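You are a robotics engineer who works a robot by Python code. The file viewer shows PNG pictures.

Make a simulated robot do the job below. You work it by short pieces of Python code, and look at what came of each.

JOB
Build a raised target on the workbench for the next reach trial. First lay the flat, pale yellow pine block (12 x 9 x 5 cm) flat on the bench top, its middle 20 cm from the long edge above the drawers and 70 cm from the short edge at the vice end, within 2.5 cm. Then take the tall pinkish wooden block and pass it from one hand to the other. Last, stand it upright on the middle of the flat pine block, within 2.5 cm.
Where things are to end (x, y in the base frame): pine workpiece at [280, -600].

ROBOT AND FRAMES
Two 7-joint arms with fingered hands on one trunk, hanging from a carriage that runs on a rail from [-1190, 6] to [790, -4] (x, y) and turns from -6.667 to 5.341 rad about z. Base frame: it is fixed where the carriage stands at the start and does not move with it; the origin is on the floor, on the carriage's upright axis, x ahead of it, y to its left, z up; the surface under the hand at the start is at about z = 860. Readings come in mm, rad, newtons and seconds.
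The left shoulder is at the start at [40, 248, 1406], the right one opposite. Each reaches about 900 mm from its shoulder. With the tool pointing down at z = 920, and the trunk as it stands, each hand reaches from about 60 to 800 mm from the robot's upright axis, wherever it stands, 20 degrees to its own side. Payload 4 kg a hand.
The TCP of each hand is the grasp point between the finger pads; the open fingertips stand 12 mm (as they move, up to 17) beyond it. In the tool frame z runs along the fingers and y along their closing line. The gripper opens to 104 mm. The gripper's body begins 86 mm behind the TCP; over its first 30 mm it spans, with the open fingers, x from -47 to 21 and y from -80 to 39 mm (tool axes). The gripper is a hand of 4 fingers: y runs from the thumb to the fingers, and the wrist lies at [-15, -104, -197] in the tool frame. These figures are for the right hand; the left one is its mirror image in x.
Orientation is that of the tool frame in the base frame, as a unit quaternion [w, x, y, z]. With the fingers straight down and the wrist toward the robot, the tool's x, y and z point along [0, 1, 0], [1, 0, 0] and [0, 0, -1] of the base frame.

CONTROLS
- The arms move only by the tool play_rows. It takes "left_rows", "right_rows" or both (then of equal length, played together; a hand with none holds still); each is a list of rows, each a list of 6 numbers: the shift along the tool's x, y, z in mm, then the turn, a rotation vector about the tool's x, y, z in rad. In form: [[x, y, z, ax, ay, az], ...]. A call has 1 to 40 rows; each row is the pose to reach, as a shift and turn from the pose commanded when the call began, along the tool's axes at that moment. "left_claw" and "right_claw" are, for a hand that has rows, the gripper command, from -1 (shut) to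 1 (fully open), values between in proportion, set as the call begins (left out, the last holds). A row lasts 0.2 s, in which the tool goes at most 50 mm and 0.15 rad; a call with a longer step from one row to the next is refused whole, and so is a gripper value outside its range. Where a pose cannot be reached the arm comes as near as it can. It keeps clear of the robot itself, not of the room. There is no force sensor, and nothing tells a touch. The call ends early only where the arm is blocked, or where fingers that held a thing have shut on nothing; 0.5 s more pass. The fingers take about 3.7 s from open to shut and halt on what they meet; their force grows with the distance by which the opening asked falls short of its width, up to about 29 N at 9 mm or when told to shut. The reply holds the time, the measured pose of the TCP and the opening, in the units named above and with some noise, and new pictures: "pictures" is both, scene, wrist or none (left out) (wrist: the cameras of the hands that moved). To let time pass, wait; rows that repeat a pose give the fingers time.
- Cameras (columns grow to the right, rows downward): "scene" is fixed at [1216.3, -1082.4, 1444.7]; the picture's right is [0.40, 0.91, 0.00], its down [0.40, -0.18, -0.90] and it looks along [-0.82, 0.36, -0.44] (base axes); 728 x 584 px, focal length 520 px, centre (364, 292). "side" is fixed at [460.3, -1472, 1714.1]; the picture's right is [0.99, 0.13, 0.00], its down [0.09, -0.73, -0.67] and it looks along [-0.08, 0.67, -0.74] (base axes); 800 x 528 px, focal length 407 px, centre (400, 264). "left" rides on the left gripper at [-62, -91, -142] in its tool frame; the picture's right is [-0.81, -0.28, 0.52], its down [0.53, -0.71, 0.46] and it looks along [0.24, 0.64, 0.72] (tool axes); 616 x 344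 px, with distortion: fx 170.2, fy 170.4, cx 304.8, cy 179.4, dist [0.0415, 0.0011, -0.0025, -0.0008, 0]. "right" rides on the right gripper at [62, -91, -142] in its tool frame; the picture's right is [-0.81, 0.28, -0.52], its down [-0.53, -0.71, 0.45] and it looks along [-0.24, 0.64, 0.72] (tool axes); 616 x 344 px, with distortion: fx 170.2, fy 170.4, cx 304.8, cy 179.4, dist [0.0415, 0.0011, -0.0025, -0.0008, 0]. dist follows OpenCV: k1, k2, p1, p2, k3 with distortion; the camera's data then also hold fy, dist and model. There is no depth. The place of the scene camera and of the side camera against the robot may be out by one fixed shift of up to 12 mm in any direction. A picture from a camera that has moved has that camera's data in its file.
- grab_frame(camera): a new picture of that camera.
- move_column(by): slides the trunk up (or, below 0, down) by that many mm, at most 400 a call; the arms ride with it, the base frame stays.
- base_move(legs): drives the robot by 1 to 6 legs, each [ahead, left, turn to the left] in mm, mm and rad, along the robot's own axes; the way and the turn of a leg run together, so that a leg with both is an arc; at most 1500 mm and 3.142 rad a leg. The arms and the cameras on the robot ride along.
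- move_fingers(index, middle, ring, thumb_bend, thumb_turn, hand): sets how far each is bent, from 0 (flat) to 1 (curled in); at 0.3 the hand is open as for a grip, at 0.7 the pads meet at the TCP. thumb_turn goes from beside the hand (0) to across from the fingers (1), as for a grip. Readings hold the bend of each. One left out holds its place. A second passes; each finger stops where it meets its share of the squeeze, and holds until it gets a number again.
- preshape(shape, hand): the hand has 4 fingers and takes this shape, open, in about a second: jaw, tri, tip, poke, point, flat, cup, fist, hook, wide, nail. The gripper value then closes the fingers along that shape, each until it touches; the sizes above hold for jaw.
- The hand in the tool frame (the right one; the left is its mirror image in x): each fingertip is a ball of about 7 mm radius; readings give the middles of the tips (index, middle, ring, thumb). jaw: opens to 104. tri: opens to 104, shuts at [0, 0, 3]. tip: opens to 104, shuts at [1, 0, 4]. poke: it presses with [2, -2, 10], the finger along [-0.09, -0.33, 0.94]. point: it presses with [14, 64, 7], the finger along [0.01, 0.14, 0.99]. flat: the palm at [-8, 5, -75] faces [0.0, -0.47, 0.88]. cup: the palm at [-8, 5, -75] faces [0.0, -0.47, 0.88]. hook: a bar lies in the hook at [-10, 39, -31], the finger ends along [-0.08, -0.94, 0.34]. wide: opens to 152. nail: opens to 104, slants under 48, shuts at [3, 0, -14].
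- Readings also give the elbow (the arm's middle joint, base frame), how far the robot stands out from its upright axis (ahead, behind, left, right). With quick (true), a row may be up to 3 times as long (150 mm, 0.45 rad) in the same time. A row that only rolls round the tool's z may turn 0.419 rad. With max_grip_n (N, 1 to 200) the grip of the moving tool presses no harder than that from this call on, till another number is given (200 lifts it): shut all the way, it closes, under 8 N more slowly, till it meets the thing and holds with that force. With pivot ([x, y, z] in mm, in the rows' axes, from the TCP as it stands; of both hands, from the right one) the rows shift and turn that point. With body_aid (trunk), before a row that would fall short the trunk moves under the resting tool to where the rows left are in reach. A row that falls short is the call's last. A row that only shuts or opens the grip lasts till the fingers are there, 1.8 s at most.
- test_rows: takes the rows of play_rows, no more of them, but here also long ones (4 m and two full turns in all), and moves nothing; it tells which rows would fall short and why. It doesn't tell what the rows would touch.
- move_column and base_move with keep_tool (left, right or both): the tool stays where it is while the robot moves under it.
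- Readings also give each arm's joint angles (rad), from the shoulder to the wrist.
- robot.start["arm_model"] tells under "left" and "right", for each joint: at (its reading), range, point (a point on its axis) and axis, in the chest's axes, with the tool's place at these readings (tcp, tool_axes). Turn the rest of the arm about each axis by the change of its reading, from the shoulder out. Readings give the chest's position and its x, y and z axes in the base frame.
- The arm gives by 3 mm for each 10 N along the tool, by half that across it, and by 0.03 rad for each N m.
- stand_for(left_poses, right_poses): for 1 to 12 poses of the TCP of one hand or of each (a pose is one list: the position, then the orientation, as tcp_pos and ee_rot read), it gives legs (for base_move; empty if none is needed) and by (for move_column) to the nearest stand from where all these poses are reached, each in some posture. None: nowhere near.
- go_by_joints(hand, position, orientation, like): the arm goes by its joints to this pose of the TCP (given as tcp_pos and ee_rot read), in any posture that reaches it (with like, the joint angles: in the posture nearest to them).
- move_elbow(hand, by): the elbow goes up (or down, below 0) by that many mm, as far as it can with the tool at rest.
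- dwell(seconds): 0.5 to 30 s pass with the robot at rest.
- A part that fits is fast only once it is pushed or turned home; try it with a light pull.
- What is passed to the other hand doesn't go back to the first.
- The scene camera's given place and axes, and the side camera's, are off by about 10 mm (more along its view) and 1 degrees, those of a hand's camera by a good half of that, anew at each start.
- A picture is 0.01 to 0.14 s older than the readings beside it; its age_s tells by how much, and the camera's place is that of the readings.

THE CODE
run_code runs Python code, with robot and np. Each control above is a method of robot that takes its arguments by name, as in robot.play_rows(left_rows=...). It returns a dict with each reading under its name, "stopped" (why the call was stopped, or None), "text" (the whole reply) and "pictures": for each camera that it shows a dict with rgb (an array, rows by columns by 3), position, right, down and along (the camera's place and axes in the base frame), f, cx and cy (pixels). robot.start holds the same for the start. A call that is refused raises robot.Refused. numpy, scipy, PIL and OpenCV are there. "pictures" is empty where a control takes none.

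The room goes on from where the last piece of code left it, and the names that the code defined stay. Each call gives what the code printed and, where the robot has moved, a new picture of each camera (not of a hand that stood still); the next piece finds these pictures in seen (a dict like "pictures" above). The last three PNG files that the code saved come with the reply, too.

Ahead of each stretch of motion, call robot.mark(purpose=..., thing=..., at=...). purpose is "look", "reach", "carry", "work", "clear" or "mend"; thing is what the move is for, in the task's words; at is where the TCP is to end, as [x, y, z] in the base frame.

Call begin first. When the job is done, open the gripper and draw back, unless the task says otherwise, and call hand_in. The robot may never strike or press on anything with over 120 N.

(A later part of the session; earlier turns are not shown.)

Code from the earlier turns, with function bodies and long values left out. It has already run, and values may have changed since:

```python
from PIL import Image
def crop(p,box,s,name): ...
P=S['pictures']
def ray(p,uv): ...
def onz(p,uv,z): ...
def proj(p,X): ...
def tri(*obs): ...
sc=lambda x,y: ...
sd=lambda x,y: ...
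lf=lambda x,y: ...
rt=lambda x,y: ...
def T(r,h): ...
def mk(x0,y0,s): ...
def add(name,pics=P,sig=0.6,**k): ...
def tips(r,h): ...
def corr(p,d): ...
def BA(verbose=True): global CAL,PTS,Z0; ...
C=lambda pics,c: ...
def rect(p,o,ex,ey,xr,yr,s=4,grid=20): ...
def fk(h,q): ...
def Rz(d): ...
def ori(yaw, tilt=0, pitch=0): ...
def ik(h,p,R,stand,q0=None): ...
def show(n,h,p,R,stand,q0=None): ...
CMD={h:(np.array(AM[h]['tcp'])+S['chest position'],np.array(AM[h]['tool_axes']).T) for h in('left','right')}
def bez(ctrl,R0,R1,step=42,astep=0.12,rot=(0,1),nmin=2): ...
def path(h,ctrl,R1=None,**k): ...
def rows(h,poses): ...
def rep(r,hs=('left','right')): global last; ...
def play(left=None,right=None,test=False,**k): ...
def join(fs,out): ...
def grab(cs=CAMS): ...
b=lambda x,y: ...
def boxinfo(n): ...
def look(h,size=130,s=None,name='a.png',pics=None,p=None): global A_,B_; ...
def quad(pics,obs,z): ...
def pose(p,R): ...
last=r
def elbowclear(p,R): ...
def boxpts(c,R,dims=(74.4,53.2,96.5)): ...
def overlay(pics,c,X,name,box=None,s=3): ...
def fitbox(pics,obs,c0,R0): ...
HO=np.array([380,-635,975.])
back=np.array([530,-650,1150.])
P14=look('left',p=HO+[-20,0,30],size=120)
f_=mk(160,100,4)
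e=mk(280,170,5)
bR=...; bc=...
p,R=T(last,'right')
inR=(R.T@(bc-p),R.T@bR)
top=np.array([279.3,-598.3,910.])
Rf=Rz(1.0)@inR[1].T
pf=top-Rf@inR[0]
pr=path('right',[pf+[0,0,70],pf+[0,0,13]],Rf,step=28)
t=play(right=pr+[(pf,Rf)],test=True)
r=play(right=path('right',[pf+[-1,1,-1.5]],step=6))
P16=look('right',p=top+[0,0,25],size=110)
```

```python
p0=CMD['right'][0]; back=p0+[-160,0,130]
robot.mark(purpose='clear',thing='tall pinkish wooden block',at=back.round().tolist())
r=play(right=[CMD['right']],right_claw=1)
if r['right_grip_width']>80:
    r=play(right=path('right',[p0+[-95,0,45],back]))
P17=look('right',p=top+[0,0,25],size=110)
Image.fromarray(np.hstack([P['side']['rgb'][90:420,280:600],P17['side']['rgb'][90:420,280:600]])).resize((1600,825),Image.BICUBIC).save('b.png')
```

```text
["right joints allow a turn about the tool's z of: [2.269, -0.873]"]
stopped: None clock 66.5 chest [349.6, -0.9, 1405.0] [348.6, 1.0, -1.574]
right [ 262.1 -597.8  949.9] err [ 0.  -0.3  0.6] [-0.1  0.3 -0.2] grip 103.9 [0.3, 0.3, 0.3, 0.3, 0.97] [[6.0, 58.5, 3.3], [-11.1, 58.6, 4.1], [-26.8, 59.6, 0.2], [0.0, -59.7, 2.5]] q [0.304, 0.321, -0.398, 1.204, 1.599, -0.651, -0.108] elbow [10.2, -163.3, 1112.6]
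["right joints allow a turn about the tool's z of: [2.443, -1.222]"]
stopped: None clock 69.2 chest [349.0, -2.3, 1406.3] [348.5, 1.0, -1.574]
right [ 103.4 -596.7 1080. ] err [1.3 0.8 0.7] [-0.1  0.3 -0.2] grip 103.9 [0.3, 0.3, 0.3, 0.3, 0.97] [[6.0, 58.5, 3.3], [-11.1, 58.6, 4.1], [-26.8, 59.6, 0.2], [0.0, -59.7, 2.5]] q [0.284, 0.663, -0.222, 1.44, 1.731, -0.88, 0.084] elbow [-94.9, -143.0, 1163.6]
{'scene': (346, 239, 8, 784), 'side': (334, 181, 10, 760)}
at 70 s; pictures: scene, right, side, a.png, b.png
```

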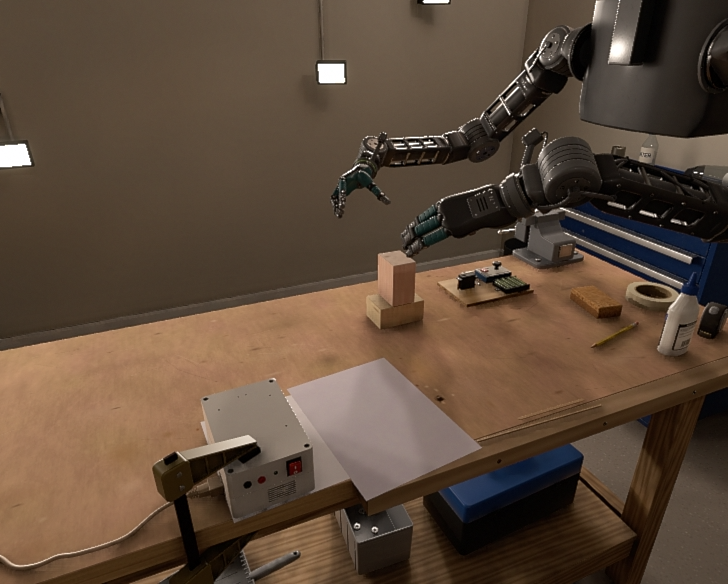

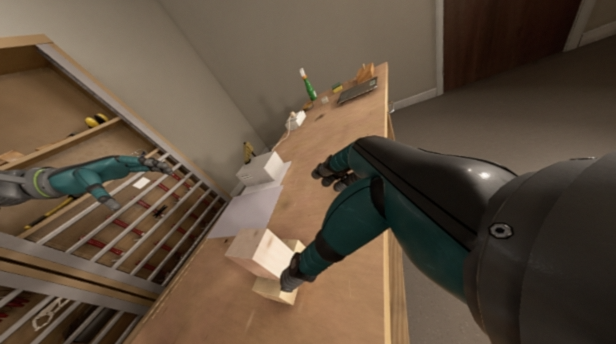

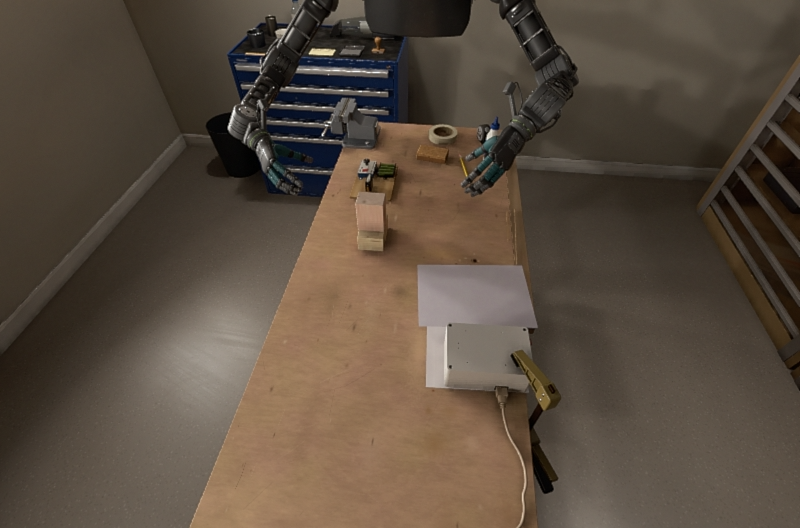

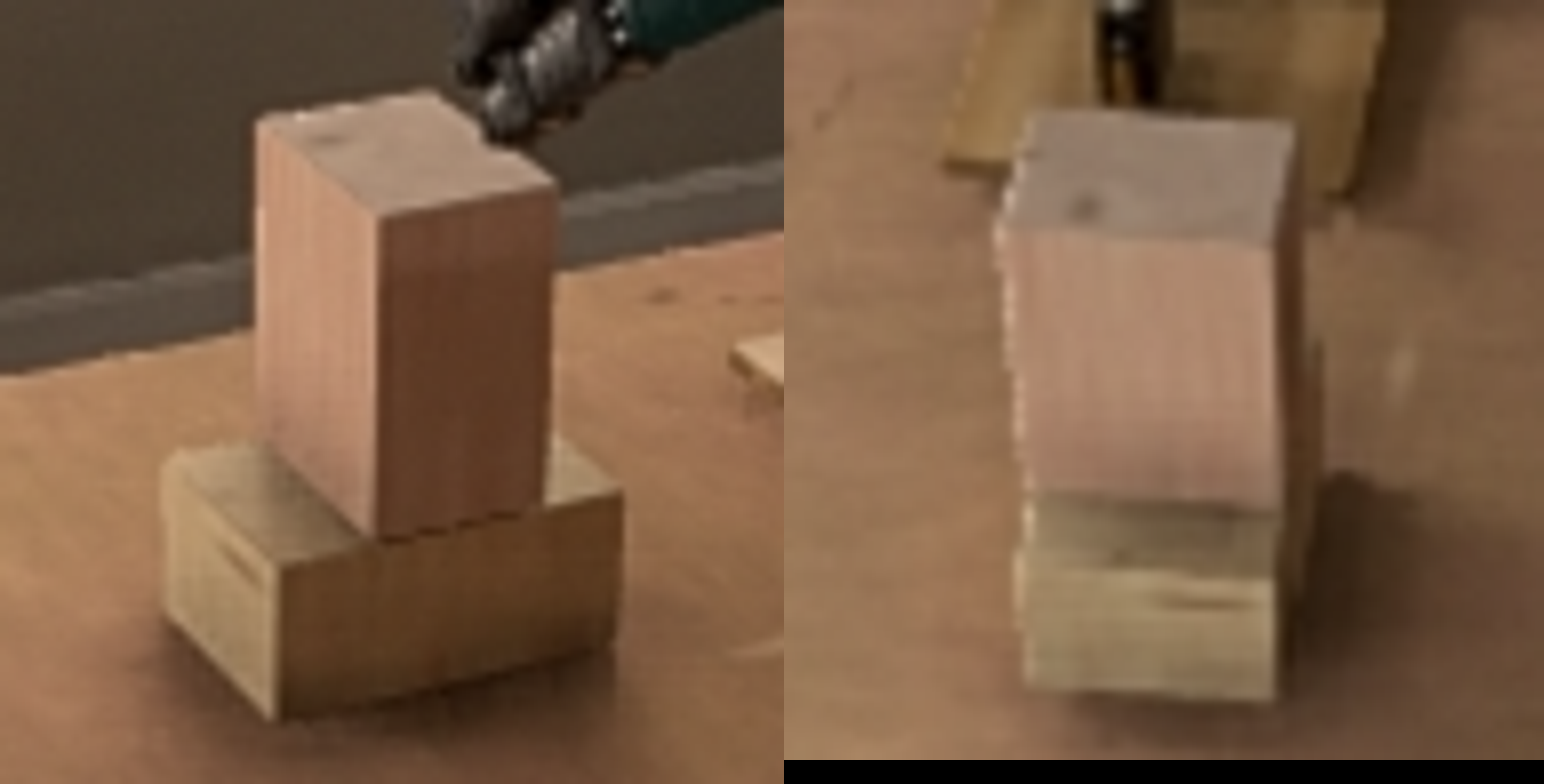

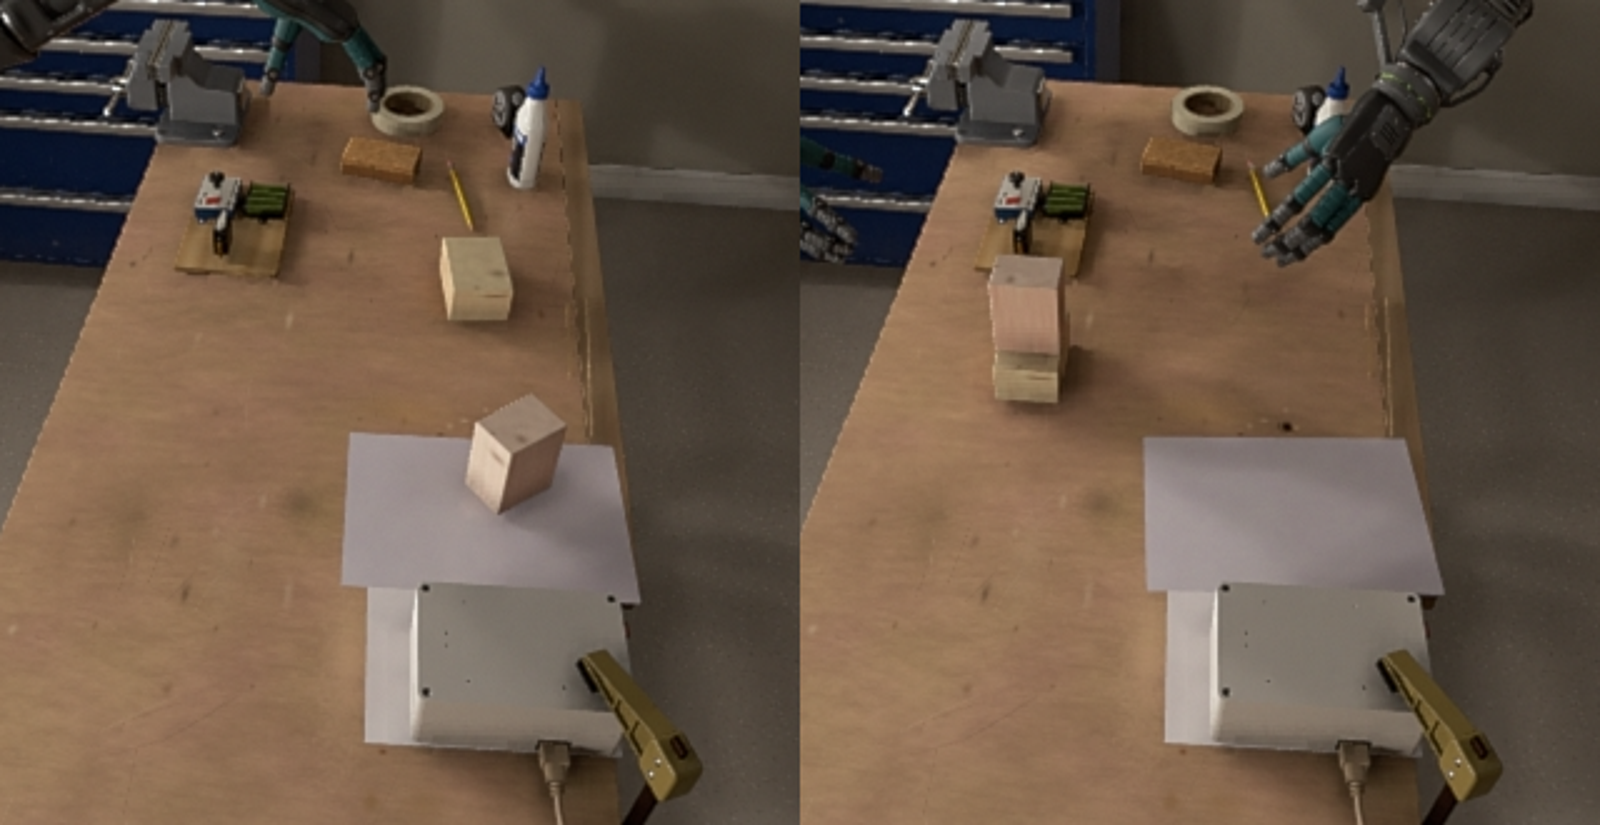

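```python
fitbox(P17,dict(scene={0:A_(256,120),1:A_(380,218),2:A_(558,185),3:A_(428,89),5:A_(374,541),6:A_(545,505)},side={0:B_(997,226),1:B_(1273,243),2:B_(1295,123),3:B_(1032,107),5:B_(1283,512)}),top,Rz(1))
a=onz(C(P17,'scene'),A_(162,462),910); b=onz(C(P17,'scene'),A_(625,490),910); print('pine middle',((a+b)/2).round(1))
print('pine corner',tri((C(P17,'scene'),A_(280,567)),(C(P17,'side'),B_(1277,579))))
```

```text
bottom centre [ 277.4 -595.9  910.7] ypr [ 0.7  0.1 -0.2] res [0.3 0.2 0.2 0.2 0.  0.3 0.4 0.3 0.2 0.2 0.5]
pine middle [ 280.8 -599.2  910. ]
pine corner (array([ 318.1, -651.8,  910.7]), [0.1, 0.1])
at 70 s; pictures: none, as the robot has not moved
```

Request:
hand_in()

```text
Handed in.
```

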